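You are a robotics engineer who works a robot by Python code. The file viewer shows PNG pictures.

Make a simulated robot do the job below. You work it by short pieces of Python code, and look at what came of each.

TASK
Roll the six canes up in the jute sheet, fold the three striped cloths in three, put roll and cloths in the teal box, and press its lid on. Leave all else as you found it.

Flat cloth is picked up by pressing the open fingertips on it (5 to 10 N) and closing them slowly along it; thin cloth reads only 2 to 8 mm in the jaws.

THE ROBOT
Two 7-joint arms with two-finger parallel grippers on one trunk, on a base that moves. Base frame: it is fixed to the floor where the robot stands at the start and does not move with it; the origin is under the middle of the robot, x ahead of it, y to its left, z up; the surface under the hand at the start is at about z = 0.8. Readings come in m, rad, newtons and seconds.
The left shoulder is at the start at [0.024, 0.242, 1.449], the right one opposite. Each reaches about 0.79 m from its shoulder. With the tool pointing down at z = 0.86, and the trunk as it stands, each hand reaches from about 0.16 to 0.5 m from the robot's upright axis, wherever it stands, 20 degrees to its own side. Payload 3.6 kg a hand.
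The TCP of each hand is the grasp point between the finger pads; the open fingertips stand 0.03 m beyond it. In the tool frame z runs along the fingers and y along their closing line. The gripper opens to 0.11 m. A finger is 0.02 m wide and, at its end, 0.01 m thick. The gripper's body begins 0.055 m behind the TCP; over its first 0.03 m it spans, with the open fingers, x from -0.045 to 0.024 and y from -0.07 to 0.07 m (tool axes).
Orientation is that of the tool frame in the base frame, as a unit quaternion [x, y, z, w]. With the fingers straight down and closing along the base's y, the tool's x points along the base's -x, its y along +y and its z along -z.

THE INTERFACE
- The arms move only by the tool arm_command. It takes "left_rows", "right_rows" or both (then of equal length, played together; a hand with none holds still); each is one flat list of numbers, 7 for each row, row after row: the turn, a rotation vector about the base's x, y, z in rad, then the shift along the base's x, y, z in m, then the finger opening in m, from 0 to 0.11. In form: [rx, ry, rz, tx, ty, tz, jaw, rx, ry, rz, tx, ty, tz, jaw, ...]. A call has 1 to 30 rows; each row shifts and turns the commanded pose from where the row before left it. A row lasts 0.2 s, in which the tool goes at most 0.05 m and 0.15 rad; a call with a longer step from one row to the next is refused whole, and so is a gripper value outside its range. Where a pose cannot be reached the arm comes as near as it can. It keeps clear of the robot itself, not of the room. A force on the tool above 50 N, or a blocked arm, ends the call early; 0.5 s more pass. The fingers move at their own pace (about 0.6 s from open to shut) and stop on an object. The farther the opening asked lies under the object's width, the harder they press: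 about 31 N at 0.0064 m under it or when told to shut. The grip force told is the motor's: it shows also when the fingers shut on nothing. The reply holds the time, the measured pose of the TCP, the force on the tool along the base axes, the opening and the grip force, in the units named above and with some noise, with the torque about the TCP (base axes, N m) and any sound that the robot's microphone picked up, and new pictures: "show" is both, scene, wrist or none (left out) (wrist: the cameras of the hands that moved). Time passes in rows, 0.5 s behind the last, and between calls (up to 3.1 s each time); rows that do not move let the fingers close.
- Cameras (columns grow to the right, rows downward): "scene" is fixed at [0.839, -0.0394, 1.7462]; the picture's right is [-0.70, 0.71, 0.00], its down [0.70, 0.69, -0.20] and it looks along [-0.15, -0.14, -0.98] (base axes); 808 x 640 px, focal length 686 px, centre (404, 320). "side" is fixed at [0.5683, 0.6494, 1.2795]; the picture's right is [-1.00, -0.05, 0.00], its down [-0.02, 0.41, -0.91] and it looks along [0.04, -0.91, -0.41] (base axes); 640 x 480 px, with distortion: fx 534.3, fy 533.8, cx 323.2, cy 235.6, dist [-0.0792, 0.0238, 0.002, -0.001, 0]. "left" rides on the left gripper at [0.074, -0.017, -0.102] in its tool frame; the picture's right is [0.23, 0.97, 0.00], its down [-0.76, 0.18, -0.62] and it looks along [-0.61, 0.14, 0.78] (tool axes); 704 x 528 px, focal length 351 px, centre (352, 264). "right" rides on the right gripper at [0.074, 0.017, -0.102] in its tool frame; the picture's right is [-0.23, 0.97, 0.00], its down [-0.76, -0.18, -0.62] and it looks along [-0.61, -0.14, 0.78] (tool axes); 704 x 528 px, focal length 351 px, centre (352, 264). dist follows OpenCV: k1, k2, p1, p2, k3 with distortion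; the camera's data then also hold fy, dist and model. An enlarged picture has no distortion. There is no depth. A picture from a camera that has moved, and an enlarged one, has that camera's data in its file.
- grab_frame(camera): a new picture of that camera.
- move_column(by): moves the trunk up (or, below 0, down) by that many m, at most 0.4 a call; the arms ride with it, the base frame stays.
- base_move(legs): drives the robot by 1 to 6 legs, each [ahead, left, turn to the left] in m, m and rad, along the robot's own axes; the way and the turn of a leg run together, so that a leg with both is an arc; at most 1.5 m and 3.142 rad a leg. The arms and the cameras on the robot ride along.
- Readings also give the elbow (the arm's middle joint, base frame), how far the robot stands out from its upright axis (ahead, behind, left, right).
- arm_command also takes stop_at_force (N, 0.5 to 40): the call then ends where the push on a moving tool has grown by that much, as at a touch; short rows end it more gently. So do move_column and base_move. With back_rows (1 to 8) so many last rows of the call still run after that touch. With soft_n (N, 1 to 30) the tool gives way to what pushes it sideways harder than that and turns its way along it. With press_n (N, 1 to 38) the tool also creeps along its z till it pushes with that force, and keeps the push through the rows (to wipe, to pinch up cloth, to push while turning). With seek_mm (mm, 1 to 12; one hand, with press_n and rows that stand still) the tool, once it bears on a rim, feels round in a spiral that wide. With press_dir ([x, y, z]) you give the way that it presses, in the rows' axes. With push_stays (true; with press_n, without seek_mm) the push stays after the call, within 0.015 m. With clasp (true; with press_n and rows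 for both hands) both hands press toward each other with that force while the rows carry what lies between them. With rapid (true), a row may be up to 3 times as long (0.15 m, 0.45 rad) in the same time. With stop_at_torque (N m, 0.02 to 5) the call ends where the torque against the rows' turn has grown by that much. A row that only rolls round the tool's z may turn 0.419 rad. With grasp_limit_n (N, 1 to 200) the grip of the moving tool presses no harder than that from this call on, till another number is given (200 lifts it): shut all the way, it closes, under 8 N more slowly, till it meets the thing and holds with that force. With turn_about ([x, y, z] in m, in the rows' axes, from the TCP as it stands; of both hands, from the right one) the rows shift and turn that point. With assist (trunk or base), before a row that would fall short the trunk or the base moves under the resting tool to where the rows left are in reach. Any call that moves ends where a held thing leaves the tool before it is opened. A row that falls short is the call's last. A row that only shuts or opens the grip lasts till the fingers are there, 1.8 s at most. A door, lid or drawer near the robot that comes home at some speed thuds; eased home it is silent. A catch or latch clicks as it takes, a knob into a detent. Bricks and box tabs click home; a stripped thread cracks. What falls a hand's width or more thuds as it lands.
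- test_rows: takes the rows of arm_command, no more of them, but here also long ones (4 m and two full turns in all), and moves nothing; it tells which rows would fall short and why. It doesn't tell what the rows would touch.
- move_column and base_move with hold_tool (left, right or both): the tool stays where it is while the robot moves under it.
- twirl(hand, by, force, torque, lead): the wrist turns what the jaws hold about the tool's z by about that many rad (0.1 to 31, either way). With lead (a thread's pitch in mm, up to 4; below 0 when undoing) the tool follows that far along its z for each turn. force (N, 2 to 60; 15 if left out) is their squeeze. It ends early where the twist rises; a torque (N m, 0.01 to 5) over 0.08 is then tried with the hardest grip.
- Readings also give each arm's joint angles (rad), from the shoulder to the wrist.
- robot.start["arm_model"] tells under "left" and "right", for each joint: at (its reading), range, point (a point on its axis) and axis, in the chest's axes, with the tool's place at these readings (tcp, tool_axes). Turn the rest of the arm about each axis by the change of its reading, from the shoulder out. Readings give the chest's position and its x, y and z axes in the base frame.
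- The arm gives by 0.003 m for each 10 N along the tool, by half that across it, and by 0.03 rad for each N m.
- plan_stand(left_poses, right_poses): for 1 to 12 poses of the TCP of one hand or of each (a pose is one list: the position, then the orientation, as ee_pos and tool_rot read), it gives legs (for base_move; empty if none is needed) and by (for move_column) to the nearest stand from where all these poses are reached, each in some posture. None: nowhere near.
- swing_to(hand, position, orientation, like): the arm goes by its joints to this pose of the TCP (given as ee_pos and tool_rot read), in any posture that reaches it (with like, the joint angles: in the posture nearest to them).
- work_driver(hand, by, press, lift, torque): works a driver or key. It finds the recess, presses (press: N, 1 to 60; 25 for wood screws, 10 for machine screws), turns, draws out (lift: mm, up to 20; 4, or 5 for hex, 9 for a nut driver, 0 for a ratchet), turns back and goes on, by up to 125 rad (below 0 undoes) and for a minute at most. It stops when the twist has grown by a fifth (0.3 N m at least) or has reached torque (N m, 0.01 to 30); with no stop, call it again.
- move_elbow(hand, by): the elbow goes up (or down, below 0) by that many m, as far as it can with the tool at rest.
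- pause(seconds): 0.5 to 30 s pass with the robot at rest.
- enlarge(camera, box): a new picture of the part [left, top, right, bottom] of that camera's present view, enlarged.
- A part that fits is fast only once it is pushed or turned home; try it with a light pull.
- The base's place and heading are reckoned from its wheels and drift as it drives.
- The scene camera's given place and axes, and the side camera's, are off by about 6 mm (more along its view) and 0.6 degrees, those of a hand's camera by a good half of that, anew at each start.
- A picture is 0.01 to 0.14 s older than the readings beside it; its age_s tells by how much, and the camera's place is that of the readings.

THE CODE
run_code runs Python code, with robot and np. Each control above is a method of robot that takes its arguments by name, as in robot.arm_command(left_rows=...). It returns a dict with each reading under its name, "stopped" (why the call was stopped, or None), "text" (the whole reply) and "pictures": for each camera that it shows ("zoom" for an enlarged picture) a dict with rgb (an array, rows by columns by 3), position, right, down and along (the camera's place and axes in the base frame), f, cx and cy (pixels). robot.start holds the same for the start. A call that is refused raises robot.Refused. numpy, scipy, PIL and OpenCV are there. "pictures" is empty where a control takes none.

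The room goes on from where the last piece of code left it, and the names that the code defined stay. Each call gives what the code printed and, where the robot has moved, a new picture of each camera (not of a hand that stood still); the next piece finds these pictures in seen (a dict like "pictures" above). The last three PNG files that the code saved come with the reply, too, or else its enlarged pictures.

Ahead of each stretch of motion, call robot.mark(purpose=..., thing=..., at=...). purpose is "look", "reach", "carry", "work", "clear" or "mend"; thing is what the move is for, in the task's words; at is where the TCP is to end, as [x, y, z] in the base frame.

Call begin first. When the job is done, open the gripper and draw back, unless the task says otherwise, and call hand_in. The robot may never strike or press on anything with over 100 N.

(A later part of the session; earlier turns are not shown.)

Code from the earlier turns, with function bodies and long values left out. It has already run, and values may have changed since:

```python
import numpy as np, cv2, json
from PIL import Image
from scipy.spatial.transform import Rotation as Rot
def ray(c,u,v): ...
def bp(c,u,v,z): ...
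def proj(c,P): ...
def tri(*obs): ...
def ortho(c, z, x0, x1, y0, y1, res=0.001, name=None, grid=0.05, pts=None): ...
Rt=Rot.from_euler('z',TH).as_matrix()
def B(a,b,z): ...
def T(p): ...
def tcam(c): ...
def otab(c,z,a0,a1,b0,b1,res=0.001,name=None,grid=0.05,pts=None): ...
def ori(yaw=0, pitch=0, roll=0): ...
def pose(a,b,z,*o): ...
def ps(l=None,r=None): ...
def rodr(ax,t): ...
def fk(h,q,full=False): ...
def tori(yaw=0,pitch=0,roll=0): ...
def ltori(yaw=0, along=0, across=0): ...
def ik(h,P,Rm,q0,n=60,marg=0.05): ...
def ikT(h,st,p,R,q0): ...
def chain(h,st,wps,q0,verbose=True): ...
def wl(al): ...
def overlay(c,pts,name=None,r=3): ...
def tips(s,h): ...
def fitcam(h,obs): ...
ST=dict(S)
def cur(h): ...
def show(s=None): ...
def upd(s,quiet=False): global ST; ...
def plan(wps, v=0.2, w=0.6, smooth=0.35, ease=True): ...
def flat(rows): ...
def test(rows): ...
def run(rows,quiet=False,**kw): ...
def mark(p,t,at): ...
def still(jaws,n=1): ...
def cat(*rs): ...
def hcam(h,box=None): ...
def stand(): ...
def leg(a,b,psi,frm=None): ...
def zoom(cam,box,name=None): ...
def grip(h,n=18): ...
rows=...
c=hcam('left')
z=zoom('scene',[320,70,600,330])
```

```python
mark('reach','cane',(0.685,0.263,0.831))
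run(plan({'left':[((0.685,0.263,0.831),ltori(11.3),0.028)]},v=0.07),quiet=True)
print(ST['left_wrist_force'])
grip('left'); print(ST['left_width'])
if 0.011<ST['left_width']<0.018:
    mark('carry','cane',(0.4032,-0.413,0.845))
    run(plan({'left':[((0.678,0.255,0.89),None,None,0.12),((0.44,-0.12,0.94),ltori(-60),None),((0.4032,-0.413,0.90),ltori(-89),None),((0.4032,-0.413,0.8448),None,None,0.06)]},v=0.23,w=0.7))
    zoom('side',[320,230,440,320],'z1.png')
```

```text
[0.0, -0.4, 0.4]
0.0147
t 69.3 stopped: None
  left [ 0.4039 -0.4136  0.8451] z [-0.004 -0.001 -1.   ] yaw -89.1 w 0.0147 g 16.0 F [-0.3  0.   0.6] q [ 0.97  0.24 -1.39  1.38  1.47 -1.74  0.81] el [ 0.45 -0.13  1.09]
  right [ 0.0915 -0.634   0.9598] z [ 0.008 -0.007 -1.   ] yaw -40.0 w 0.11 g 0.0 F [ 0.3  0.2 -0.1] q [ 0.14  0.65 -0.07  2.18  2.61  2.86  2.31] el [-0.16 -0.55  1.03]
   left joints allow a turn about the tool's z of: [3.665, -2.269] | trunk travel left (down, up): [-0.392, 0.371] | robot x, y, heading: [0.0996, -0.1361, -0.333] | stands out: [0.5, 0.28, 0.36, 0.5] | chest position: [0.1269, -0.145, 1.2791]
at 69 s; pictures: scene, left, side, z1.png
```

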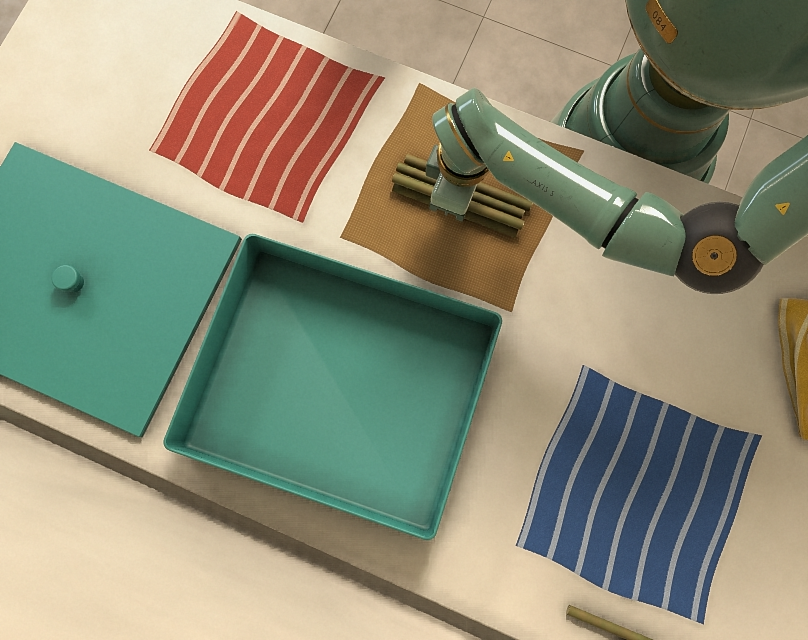

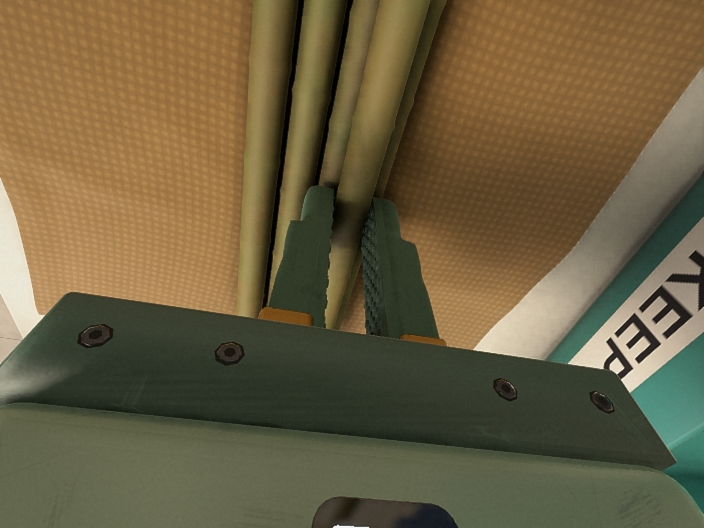

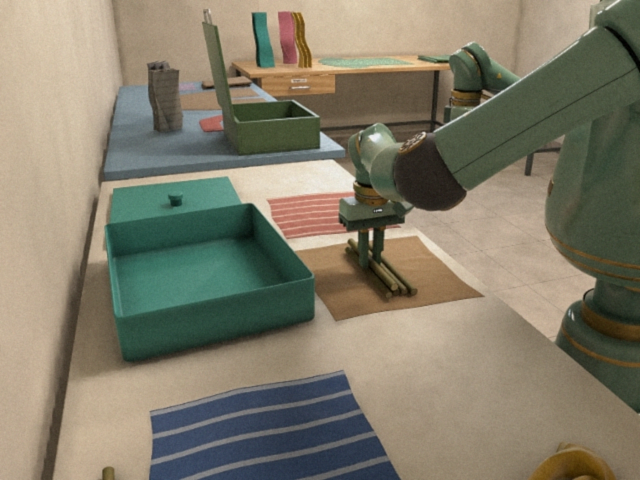

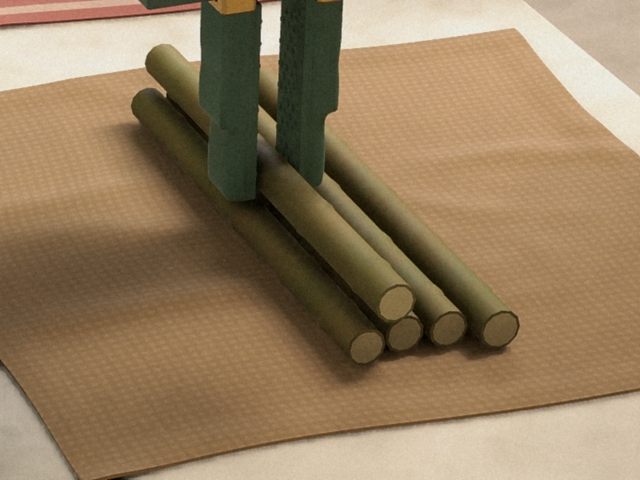

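```python
print(ST['chest axes'])
mark('clear','cane',(0.4032,-0.413,0.88))
run(still({'left':0.020},2),quiet=True)
for tl in (10,14,18):
    print(tl,robot.plan_stand(left_poses=[pose(0.85,0.03,0.83,-90,tl)])['text'])
    rows=plan({'left':[((0.4032,-0.413,0.92),None,0.022,0.1),((0.6,-0.1,0.96),None,0.032),((0.83,0.03,0.90),tori(-90,tl),0.032),((0.85,0.03,0.83),None,None,0.1)]},v=0.24,w=0.7)
    print(test(rows))
zoom('side',[320,230,440,320],'z1.png');
```

```text
[[0.9416, -0.3275, -0.0778], [0.3285, 0.9445, 0.0001], [0.0734, -0.0257, 0.997]]
10 legs: []
by: -0.3
left hand would fall short: row 20, 21, 22, 23 (row 20: the arm is stretched; short by 0.011 m and 0.0 rad; the last pose is in reach with the trunk moved by -0.15 m; with assist the robot looks for a place from which the rows are in reach)
14 legs: []
by: -0.3
left hand would fall short: row 21, 22, 23 (row 21: the arm is stretched; short by 0.012 m and 0.0 rad; the last pose is in reach with the trunk moved by -0.15 m; with assist the robot looks for a place from which the rows are in reach)
18 legs: []
by: -0.3
left hand would fall short: row 22, 23 (row 22: the arm is stretched; short by 0.012 m and 0.0 rad; the last pose is in reach with the trunk moved by -0.1 m; with assist the robot looks for a place from which the rows are in reach)
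at 70 s; pictures: scene, left, side, z1.png
```

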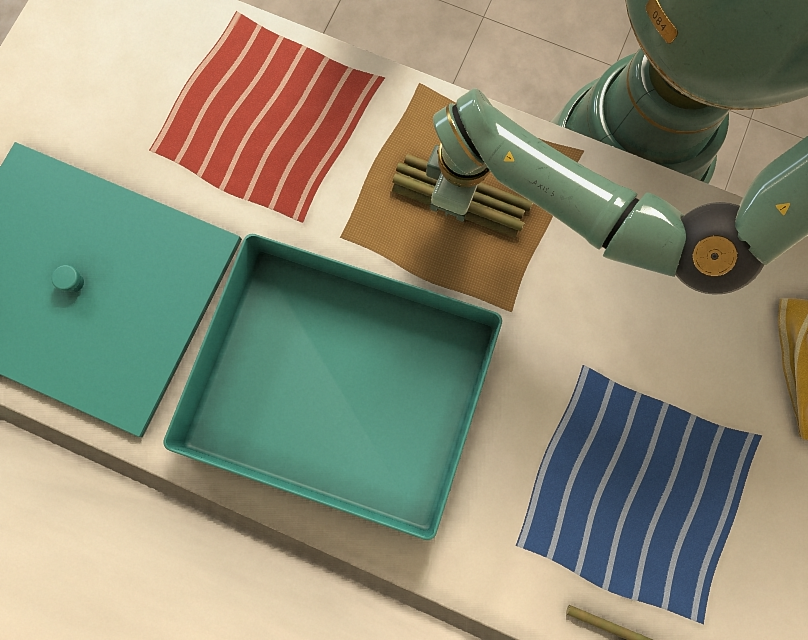

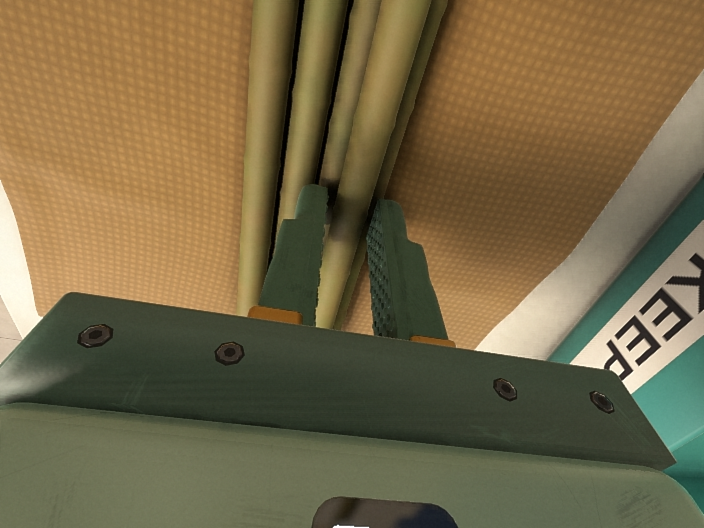

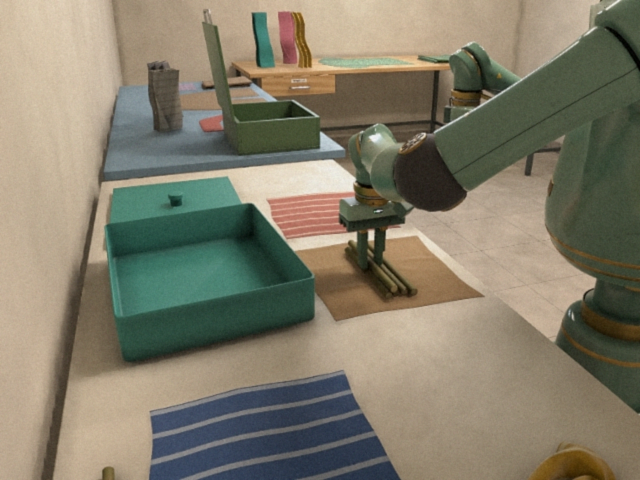

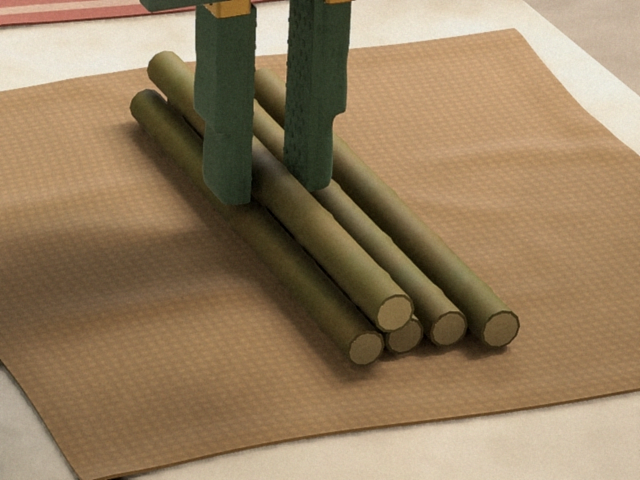

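```python
mark('reach','cane',(0.849,0.026,0.831))
rows=plan({'left':[((0.4032,-0.413,0.89),None,0.022,0.1),((0.52,-0.24,1.0),None,0.032),((0.74,0.0,1.10),tori(-89,6),0.032)]},v=0.24,w=0.7)
print(test(rows)); run(rows,quiet=True)
upd(robot.move_column(by=-0.17))
rows=plan({'left':[((0.835,0.026,0.90),tori(-89,6),None),((0.843,0.026,0.865),None,None,0.08)]},v=0.15)
t=test(rows); print(t)
print(test(plan({'left':[((0.843,0.026,0.865),tori(-89,6),None),((0.85,0.026,0.83),None,None,0.08)]},v=0.15)))
if 'every row' in t and not ST['stopped']:
    run(rows)
    c=hcam('left'); otab(c,0.806,0.76,0.96,-0.12,0.14,0.0004,'o1.png',grid=0.02)
```

```text
every row is in reach
t 76.7 stopped: None
  left [7.411e-01 6.000e-04 9.309e-01] z [ 0.104  0.002 -0.995] yaw -88.8 w 0.0307 g 0.1 F [-0.3  0.   0.5] q [ 0.82  1.62 -0.58  1.67  2.11 -1.82 -0.2 ] el [0.5  0.18 1.12]
  right [ 0.0909 -0.6333  0.791 ] z [ 0.009 -0.008 -1.   ] yaw -40.0 w 0.11 g 0.1 F [0.5 0.4 0.3] q [0.1  0.68 0.04 2.37 2.64 2.86 2.35] el [-0.16 -0.56  0.86]
   trunk travel left (down, up): [-0.222, 0.541] | robot x, y, heading: [0.0996, -0.1361, -0.333] | stands out: [0.48, 0.28, 0.63, 0.52] | chest position: [0.1768, -0.1622, 1.1095]
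every row is in reach
every row is in reach
t 78.9 stopped: None
  left [0.8426 0.0256 0.864 ] z [ 0.106 -0.002 -0.994] yaw -89.2 w 0.0307 g 0.1 F [-0.7 -0.1  0.1] q [ 1.    1.2  -0.51  1.03  1.78 -1.93 -0.56] el [0.54 0.1  1.03]
  right [ 0.0914 -0.6335  0.7901] z [ 0.006 -0.006 -1.   ] yaw -40.0 w 0.11 g 0.0 F [0.1 0.4 0.2] q [0.1  0.68 0.04 2.37 2.64 2.86 2.35] el [-0.16 -0.56  0.86]
   left joints allow a turn about the tool's z of: [2.443, -3.491] | trunk travel left (down, up): [-0.222, 0.541] | robot x, y, heading: [0.0996, -0.1361, -0.333] | stands out: [0.54, 0.28, 0.72, 0.51] | chest position: [0.1773, -0.1622, 1.1091]
at 79 s; pictures: scene, right, left, side, o1.png
```

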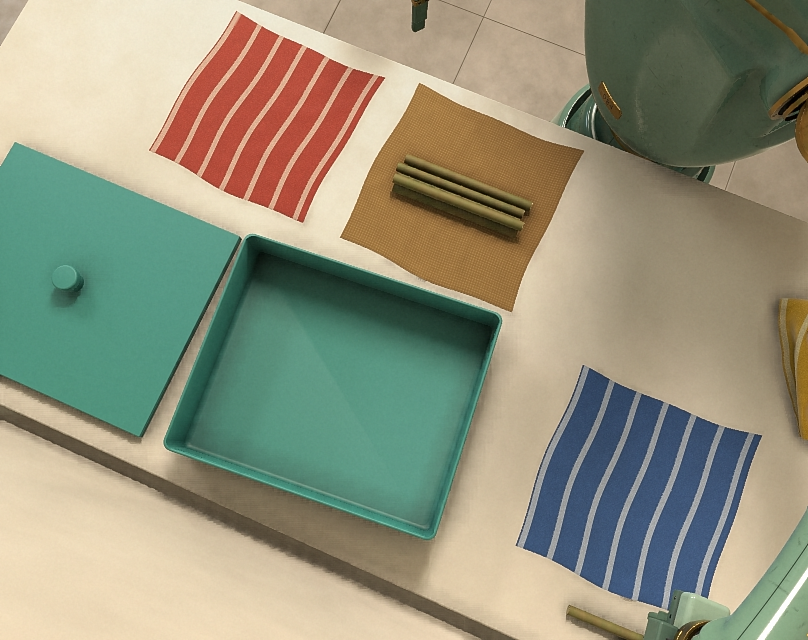

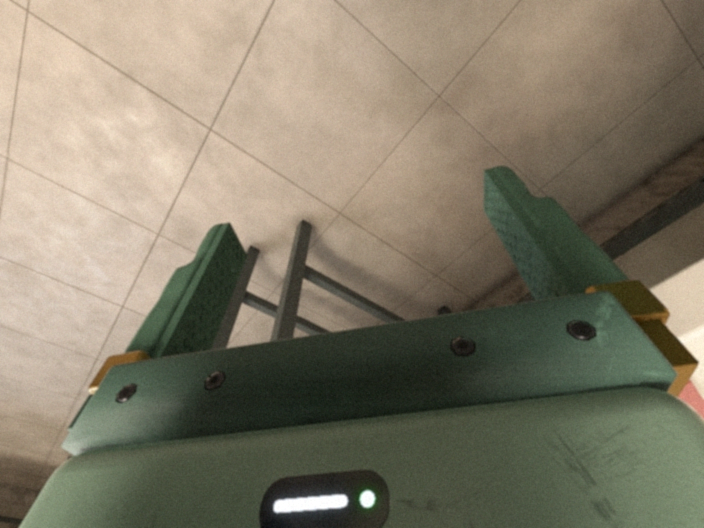

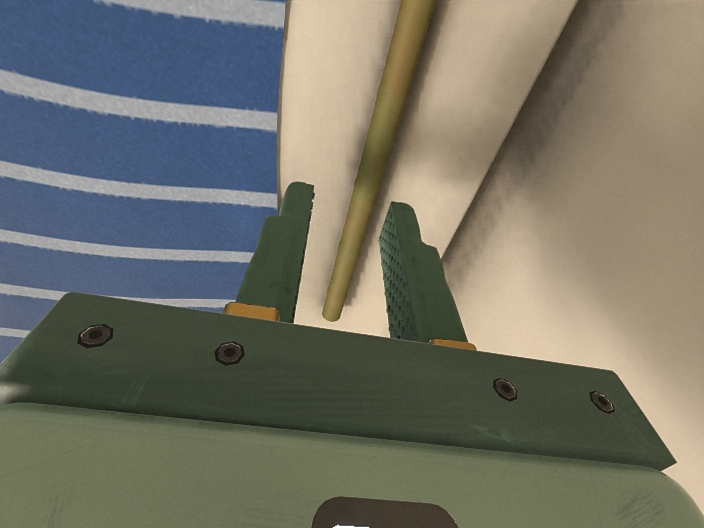

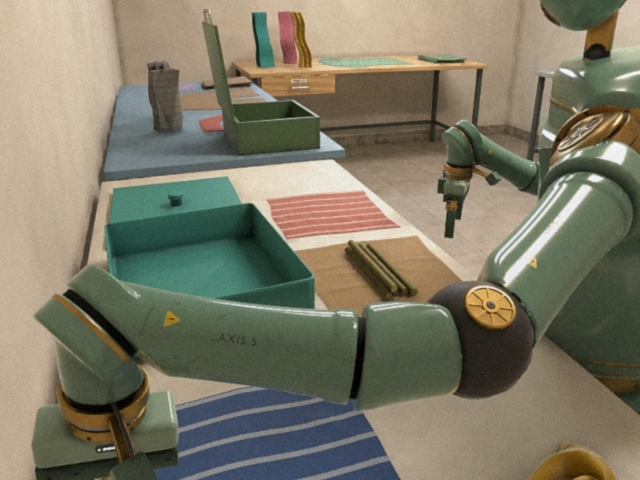

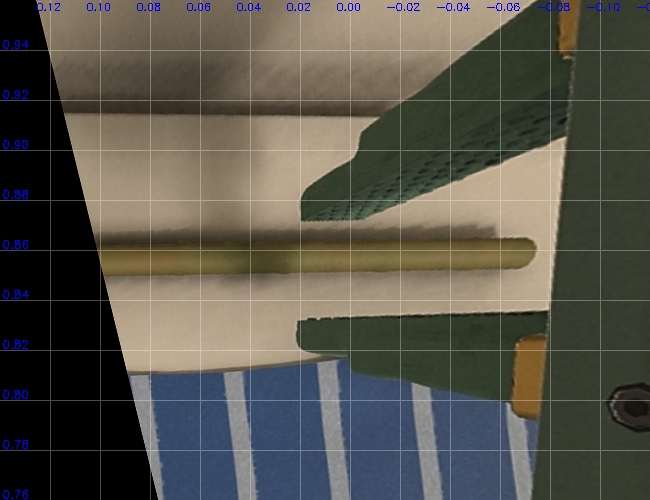

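```python
mark('reach','cane',(0.855,0.024,0.83))
run(plan({'left':[((0.8535,0.024,0.838),tori(-89,4),0.026)]},v=0.07),quiet=True)
s=run(plan({'left':[((0.8545,0.024,0.822),None,None)]},v=0.012,ease=False),stop_at_force=2.0)
grip('left'); print(ST['left_width'],ST['left_wrist_force'])
rows=plan({'left':[((0.845,0.024,0.89),None,None,0.12),((0.56,-0.12,0.96),ltori(-89),None),((0.40,-0.38,0.94),None,None),((0.372,-0.413,0.89),None,None),((0.372,-0.413,0.8445),None,None,0.06)]},v=0.22,w=0.7)
print(test(rows))
```

```text
t 81.8 stopped: stopped in row 6 (left hand): the force on the tool changed by as much as was asked; the commanded pose now lies on the row's line, as far along as the tool got
  left [0.8546 0.0239 0.8301] z [ 0.07  -0.002 -0.998] yaw -89.2 w 0.0267 g 0.2 F [-0.4  0.1  0.4] q [ 1.08  1.08 -0.53  0.82  1.67 -1.88 -0.7 ] el [0.56 0.07 1.02]
  right [ 0.0913 -0.6334  0.79  ] z [ 0.006 -0.006 -1.   ] yaw -40.0 w 0.11 g 0.0 F [ 0.1 -0.1  0. ] q [0.1  0.68 0.04 2.37 2.64 2.86 2.35] el [-0.16 -0.56  0.86]
   left joints allow a turn about the tool's z of: [2.269, -3.665] | trunk travel left (down, up): [-0.222, 0.541] | robot x, y, heading: [0.0996, -0.1361, -0.333] | stands out: [0.55, 0.28, 0.73, 0.51] | chest position: [0.1772, -0.1623, 1.1091] | stopped in row 6 (left hand): the force on the tool changed by as much as was asked; the commanded pose now lies on the row's line, as far along as the tool got
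0.0135 [-0.3, 0.5, 1.9]
every row is in reach
at 83 s; pictures: scene, left, side
```

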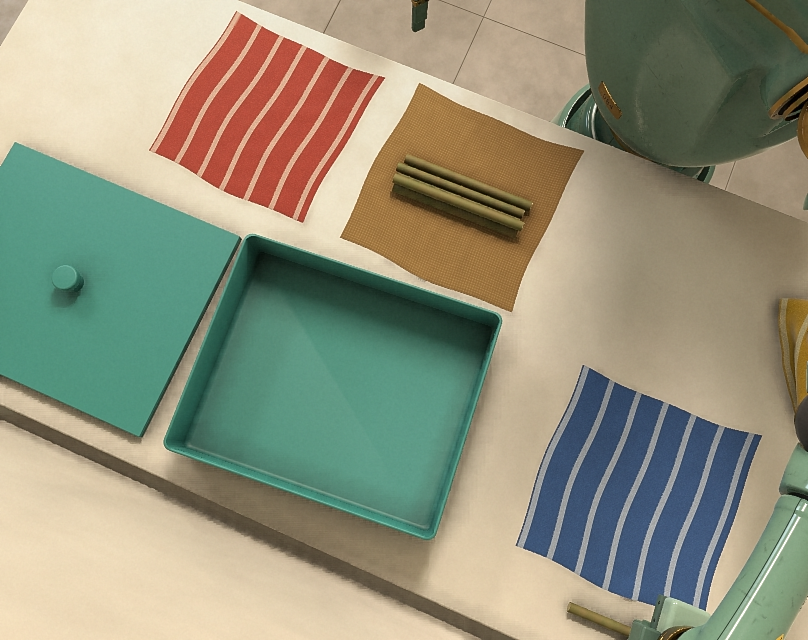

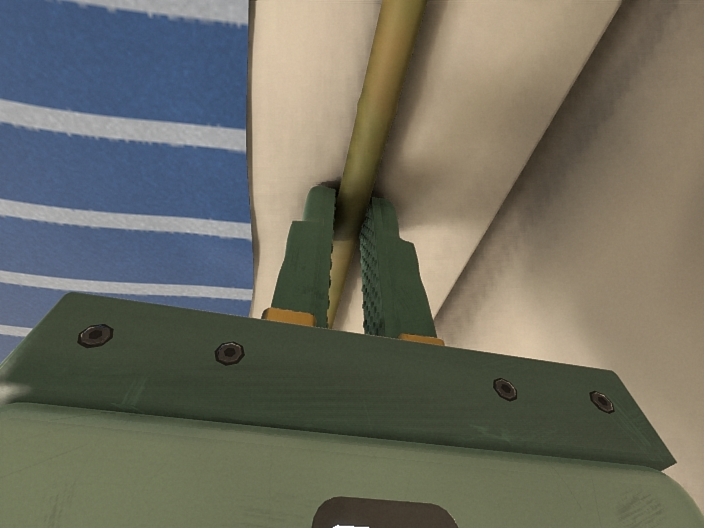

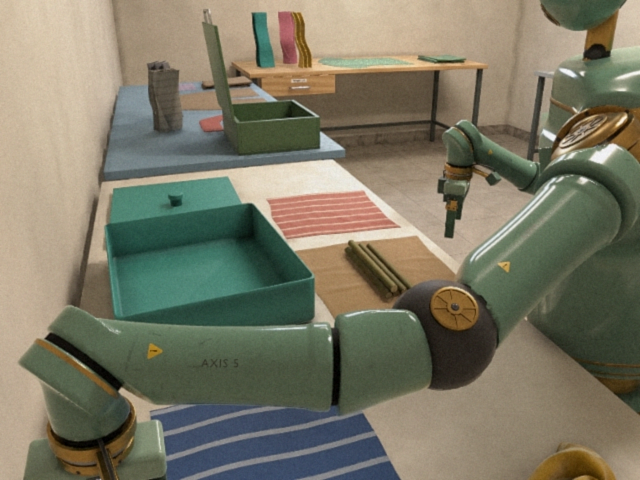

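```python
mark('carry','cane',(0.3725,-0.413,0.845))
rows=plan({'left':[((0.845,0.024,0.89),None,None,0.12),((0.56,-0.10,0.96),ltori(-89),None),((0.40,-0.38,0.94),None,None),((0.3722,-0.413,0.89),None,None),((0.3722,-0.413,0.845),None,None,0.06)]},v=0.22,w=0.7)
run(rows)
zoom('side',[320,230,440,320],'z1.png');
```

```text
t 88.3 stopped: None
  left [ 0.3718 -0.4126  0.8448] z [ 0.004  0.005 -1.   ] yaw -89.1 w 0.0134 g 18.0 F [ 0.1 -0.   0.3] q [ 1.33  0.28 -1.31  1.94  2.04 -2.32  1.56] el [ 0.53 -0.18  0.97]
  right [ 0.0913 -0.6337  0.7899] z [ 0.006 -0.006 -1.   ] yaw -40.0 w 0.11 g 0.1 F [ 0.1 -0.1  0. ] q [0.1  0.68 0.04 2.37 2.64 2.86 2.35] el [-0.16 -0.56  0.86]
   left joints allow a turn about the tool's z of: [4.887, -1.571] | trunk travel left (down, up): [-0.222, 0.541] | robot x, y, heading: [0.0996, -0.1361, -0.333] | stands out: [0.47, 0.28, 0.36, 0.51] | chest position: [0.1772, -0.1625, 1.1094]
at 88 s; pictures: scene, left, side, z1.png
```

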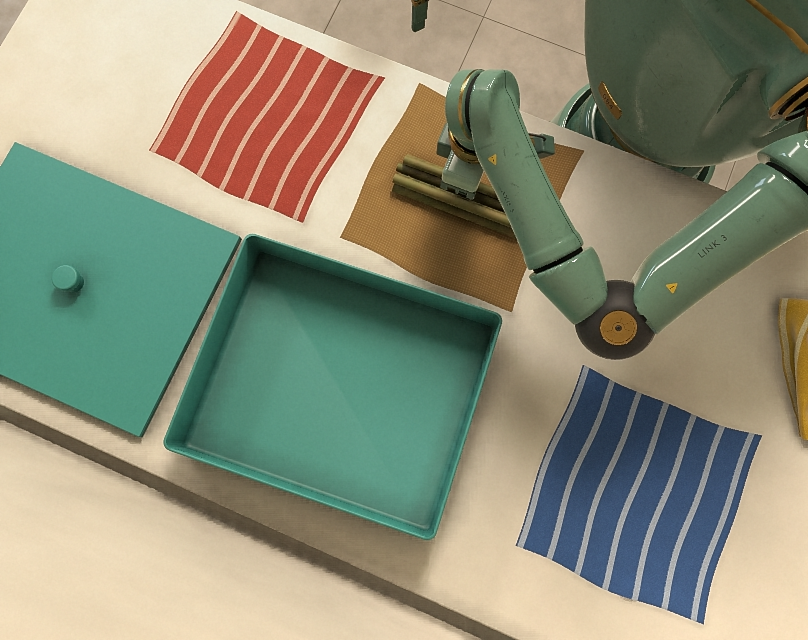

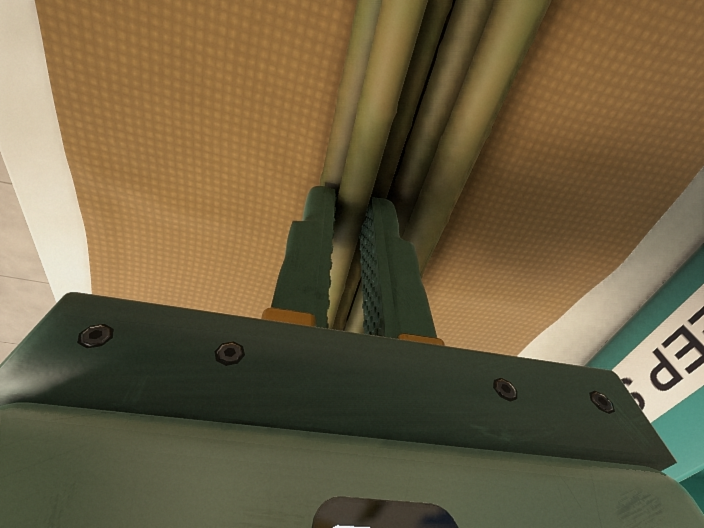

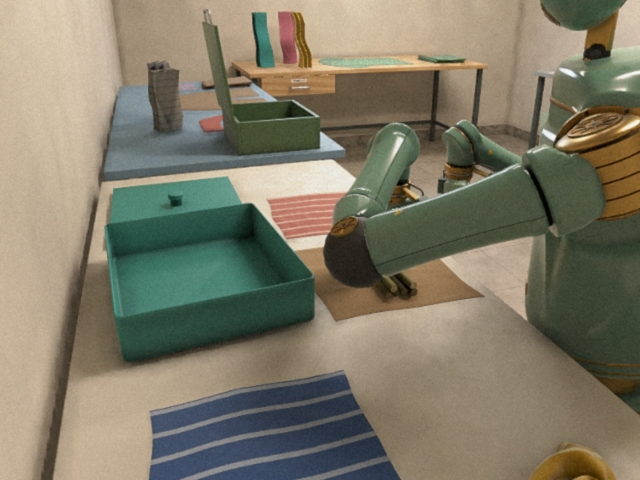

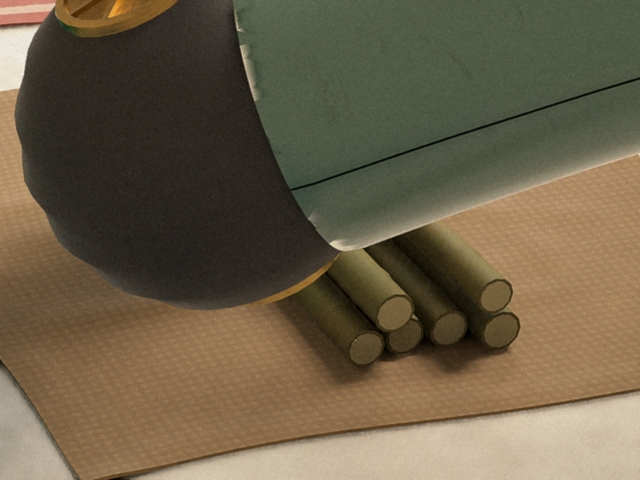

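```python
z=zoom('side',[320,230,440,320]); z2=zoom('scene',[380,140,540,260],'z1.png')
def bpb(c,u,v,b):
    o,d=ray(tcam(c),u,v); return (o+d*(b-o[1])/d[1]).round(4)
for n,uv,b in [('held',(497,295),-0.318),('outer',(502,329),-0.314),('next',(449,328),-0.32),('top5',(395,313),-0.316),('c1',(366,348),-0.318),('c2',(402,334),-0.322)]: print(n,bpb(z,*uv,b))
c=hcam('left'); a=otab(c,0.8065,0.33,0.44,-0.47,-0.33,0.0003,grid=0.01); b=otab(c,0.8215,0.33,0.44,-0.47,-0.33,0.0003,grid=0.01)
Image.fromarray(np.hstack([a,b])).save('o1.png')
```

```text
held [ 0.3589 -0.318   0.8177]
outer [ 0.3583 -0.314   0.807 ]
next [ 0.3745 -0.32    0.8071]
top5 [ 0.3966 -0.316   0.8189]
c1 [ 0.4053 -0.318   0.8064]
c2 [ 0.3905 -0.322   0.8066]
at 88 s; pictures: z1.png, o1.png
```

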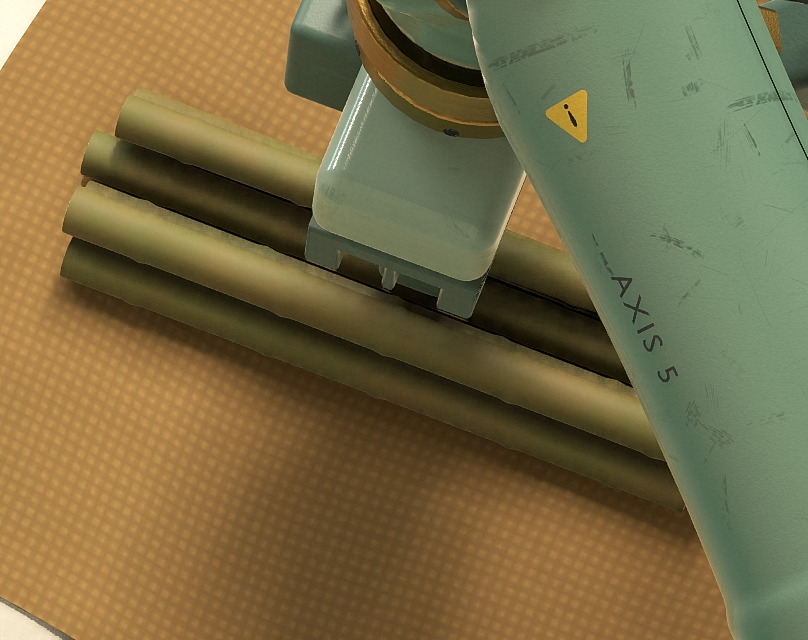

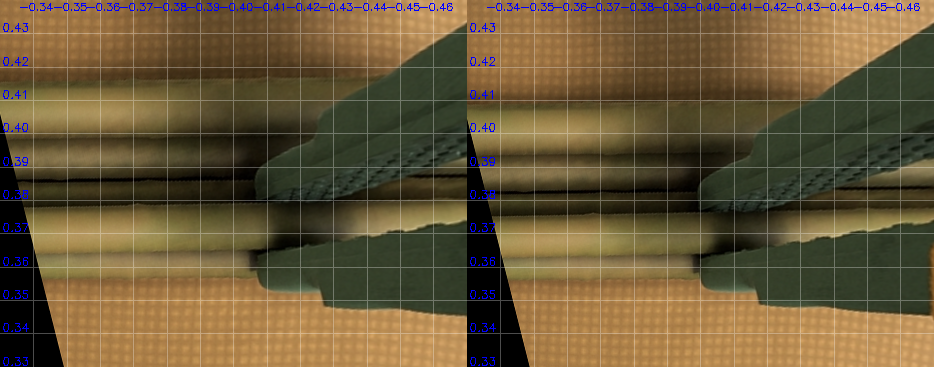

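```python
run({'left':np.array([list(np.r_[0,0,0,Rt@[0.003,0,-0.0003],0.0]),[0,0,0,0,0,0,0.0],[0,0,0,0,0,0,0.019],[0,0,0,0,0,0,0.019]])},quiet=True)
mark('clear','cane',(0.375,-0.413,1.03))
run(plan({'left':[((0.375,-0.413,0.865),None,None,0.06)]}),quiet=True)
upd(robot.move_column(by=0.19))
zoom('side',[320,230,440,320],'z1.png');
z=zoom('scene',[320,70,600,330]); otab(z,0.803,0.22,0.58,-0.58,-0.24,0.0004,'o2.png',grid=0.02)
```

```text
t 93.4 stopped: None
  left [ 0.3749 -0.4142  1.0542] z [ 0.004  0.001 -1.   ] yaw -88.9 w 0.0194 g 0.0 F [-0.2  0.5  0.9] q [ 1.64  0.28 -1.74  1.73  2.05 -1.69  1.12] el [ 0.51 -0.16  1.29]
  right [ 0.0917 -0.6341  0.9792] z [ 0.004 -0.005 -1.   ] yaw -40.0 w 0.11 g 0.0 F [-0.2  0.3 -0.1] q [ 0.15  0.65 -0.08  2.17  2.61  2.86  2.31] el [-0.16 -0.55  1.05]
   trunk travel left (down, up): [-0.412, 0.351] | robot x, y, heading: [0.0996, -0.1361, -0.333] | stands out: [0.47, 0.28, 0.36, 0.5] | chest position: [0.1234, -0.1439, 1.2995]
at 93 s; pictures: scene, right, left, side, z1.png, o2.png
```

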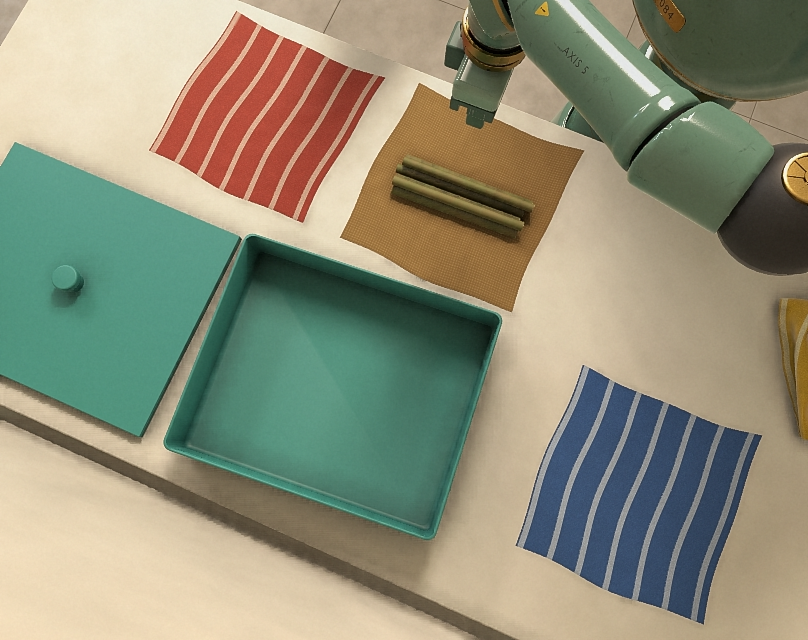

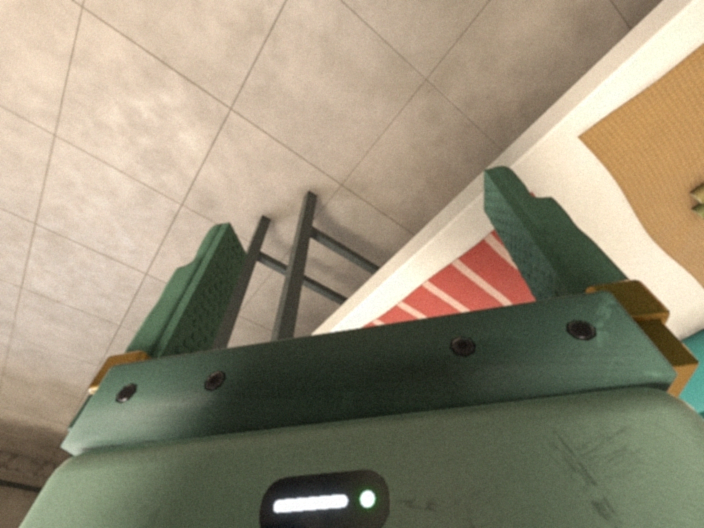

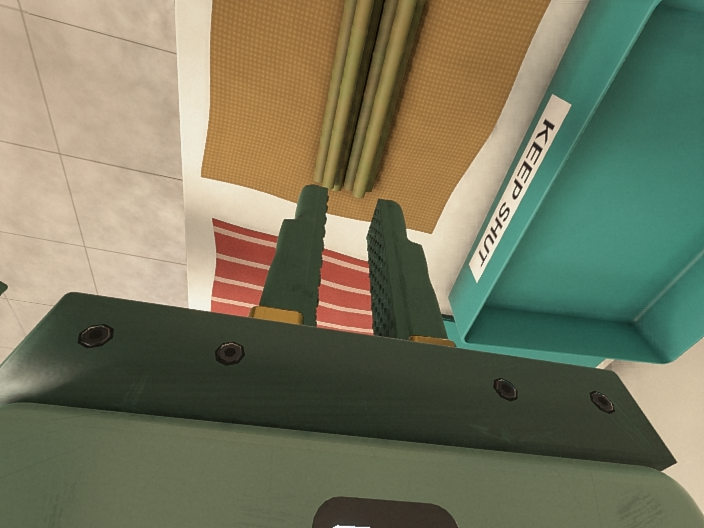

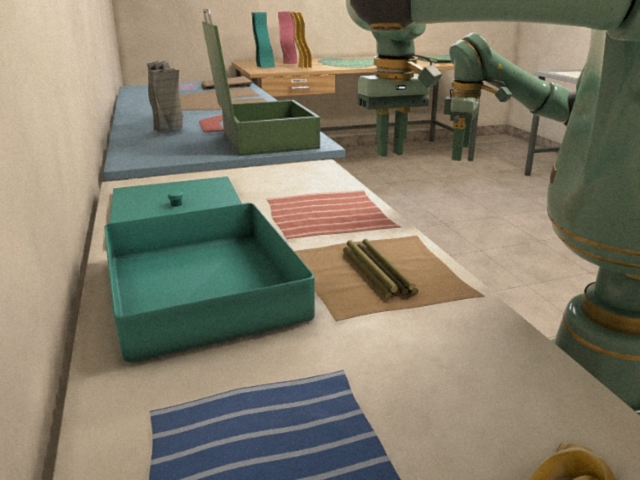

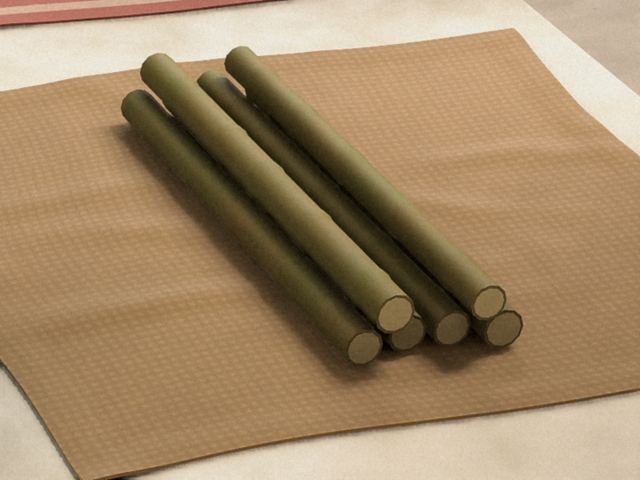

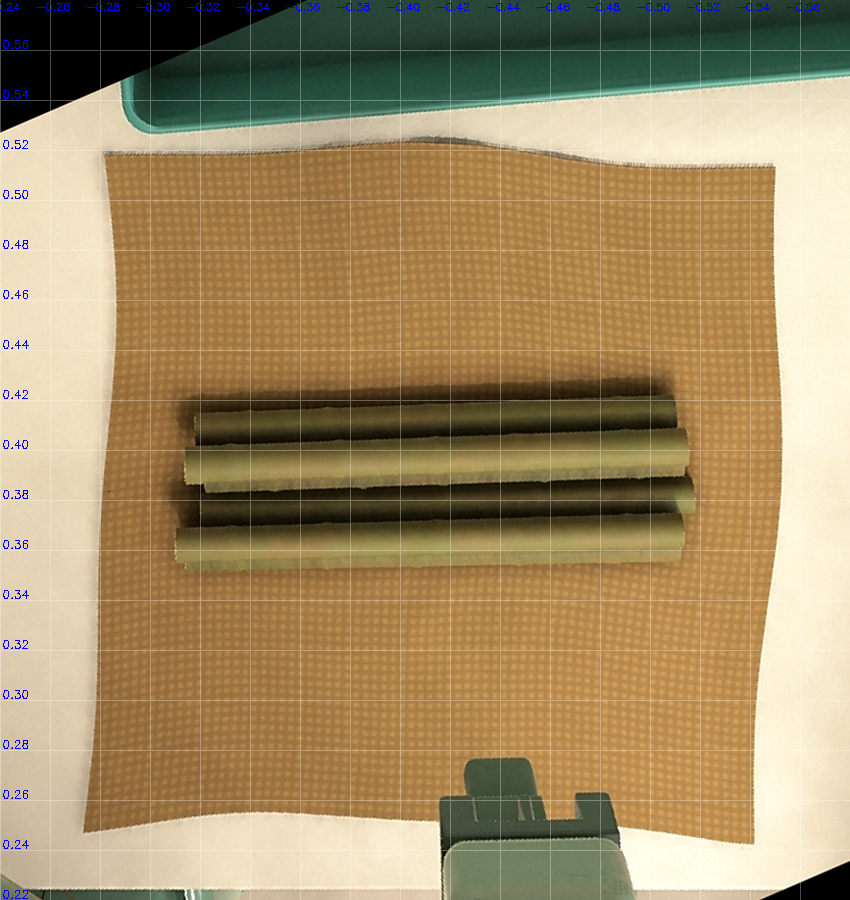

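```python
def chest(st):
    zs=st[3]; bow=np.interp(zs,[0.95,1.109,1.279,1.2995,1.449,1.65],[0.5,0.22,0.078,0.068,0.0127,0.0])
    Rz=Rot.from_euler('z',st[2],degrees=True)
    return np.array([st[0],st[1],zs])+Rz.apply([0.372*np.sin(bow),0,0]),(Rz*Rot.from_euler('y',bow)).as_matrix()
def ikT(h,st,p,R,q0):
    o,Rc=chest(st); q,e,el=ik(h,Rc.T@(np.array(p)-o),Rc.T@R.as_matrix(),q0); return q,e,Rc@el+o
def chain(h,st,wps,q0,verbose=True):
    q=np.array(q0); out=[]; o,Rc=chest(st)
    p,r=fk(h,q); p=Rc@p+o; r=Rot.from_matrix(Rc@r)
    for n,P,R in wps:
        dv=(R*r.inv()).as_rotvec()
        for s in np.linspace(0,1,7)[1:]:
            q,e,el=ikT(h,st,p+(np.array(P)-p)*s,Rot.from_rotvec(dv*s)*r,q)
        p=np.array(P);r=R; out.append((q,e))
        if verbose: print(n,round(e,4),q.round(2),el.round(2))
    return out
bc=-0.413
for st in [(-0.02,bc,0,1.30),(-0.04,bc,0,1.22)]:
    print(st)
    for h,sg in (('left',1),('right',-1)):
        chain(h,st,[('pinch',(0.50,bc+sg*0.075,0.828),tori(-90*sg)),('over',(0.34,bc+sg*0.075,0.835),tori(-90*sg,-20)),('grip',(0.39,bc+sg*0.075,0.832),tori(-90*sg,-20)),('turn',(0.34,bc+sg*0.075,0.85),tori(-90*sg,55)),('near',(0.26,bc+sg*0.075,0.828),tori(-90*sg))],ST[h+'_joint angles'])
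```

```text
(-0.02, -0.413, 0, 1.3)
pinch 0.0 [ 1.12  0.08 -1.62  0.79  1.64 -1.36 -0.4 ] [ 0.3  -0.17  1.14]
over 0.0 [ 1.08  0.31 -1.7   1.36  1.89 -1.6  -0.01] [ 0.28 -0.1   1.13]
grip 0.0 [ 1.09  0.21 -1.65  1.09  1.95 -1.64 -0.18] [ 0.29 -0.14  1.13]
turn 0.0001 [ 0.85  0.39 -1.98  1.84  0.29 -1.88  1.01] [ 0.23 -0.08  1.08]
near 0.0 [ 0.98  0.44 -1.83  1.88  1.27 -1.55  0.51] [ 0.25 -0.06  1.11]
pinch 0.0001 [ 0.76 -0.13 -0.49  0.79  2.81  1.76  1.46] [ 0.24 -0.6   1.08]
over 0.0 [ 0.5   0.09 -0.74  1.36  2.8   2.43  1.38] [ 0.18 -0.66  1.02]
grip 0.0 [ 0.62 -0.   -0.66  1.08  2.81  2.32  1.32] [ 0.21 -0.64  1.05]
turn 0.0 [-0.17  0.15 -0.72  1.84  2.04  1.07  2.3 ] [-0.03 -0.68  0.99]
near 0.0 [ 0.03  0.1  -0.67  1.87  2.4   2.23  1.46] [ 0.04 -0.67  0.99]
(-0.04, -0.413, 0, 1.22)
pinch 0.0 [ 1.31  0.22 -1.59  1.12  1.73 -1.57 -0.17] [ 0.31 -0.13  1.1 ]
over 0.0 [ 1.29  0.39 -1.68  1.6   2.04 -1.73  0.17] [ 0.3  -0.08  1.09]
grip 0.0 [ 1.3   0.31 -1.65  1.36  2.09 -1.77  0.03] [ 0.31 -0.1   1.1 ]
turn 0.0001 [ 1.1   0.41 -2.02  2.12  0.59 -2.16  1.14] [ 0.27 -0.07  1.04]
near 0.0 [ 1.2   0.47 -1.79  2.1   1.49 -1.73  0.68] [ 0.28 -0.05  1.07]
pinch 0.0 [ 0.85 -0.01 -0.64  1.11  2.81  2.14  1.41] [ 0.25 -0.64  1.  ]
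over 0.0 [ 0.7   0.21 -0.86  1.6   2.81  2.75  1.36] [ 0.21 -0.7   0.97]
grip 0.0 [ 0.78  0.12 -0.8   1.36  2.81  2.67  1.27] [ 0.23 -0.67  0.98]
turn 0.0 [ 0.04  0.28 -0.9   2.12  2.03  1.5   2.11] [ 0.02 -0.72  0.91]
near 0.0 [ 0.28  0.22 -0.82  2.1   2.24  2.75  1.32] [ 0.09 -0.7   0.92]
at 93 s; pictures: none, as the robot has not moved
```

```python
mark('reach','jute sheet',(0.40,-0.39,1.054))
L=leg(-0.02,bc,0); print(L)
upd(robot.base_move(legs=[L])); print(stand())
c=hcam('left'); otab(c,0.8,0.2,0.62,-0.65,-0.22,0.0005,'o1.png',grid=0.02)
c=hcam('right'); otab(c,0.8,0.18,0.6,-0.95,-0.45,0.0005,'o2.png',grid=0.02)
```

```text
[0.026432331496131653, -0.26224685883998833, 0.7012644721708036]
t 96.3 stopped: None
  left [ 0.3929 -0.394   1.0552] z [ 0.004  0.002 -1.   ] yaw -48.6 w 0.0194 g 0.0 F [-0.1  0.1  0.6] q [ 1.64  0.28 -1.74  1.74  2.05 -1.69  1.12] el [ 0.33 -0.12  1.29]
  right [ 0.3195 -0.745   0.98  ] z [ 0.008  0.001 -1.   ] yaw 0.3 w 0.11 g 0.0 F [ 0.   0.1 -0.1] q [ 0.15  0.65 -0.08  2.17  2.61  2.86  2.31] el [ 0.07 -0.84  1.05]
   trunk travel left (down, up): [-0.413, 0.35] | robot x, y, heading: [0.1285, -0.3953, 0.368] | stands out: [0.47, 0.28, 0.36, 0.5] | chest position: [0.1528, -0.387, 1.2996]
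[-0.02242221 -0.41505612 -0.01515314]
at 96 s; pictures: scene, right, left, side, o1.png, o2.png
```

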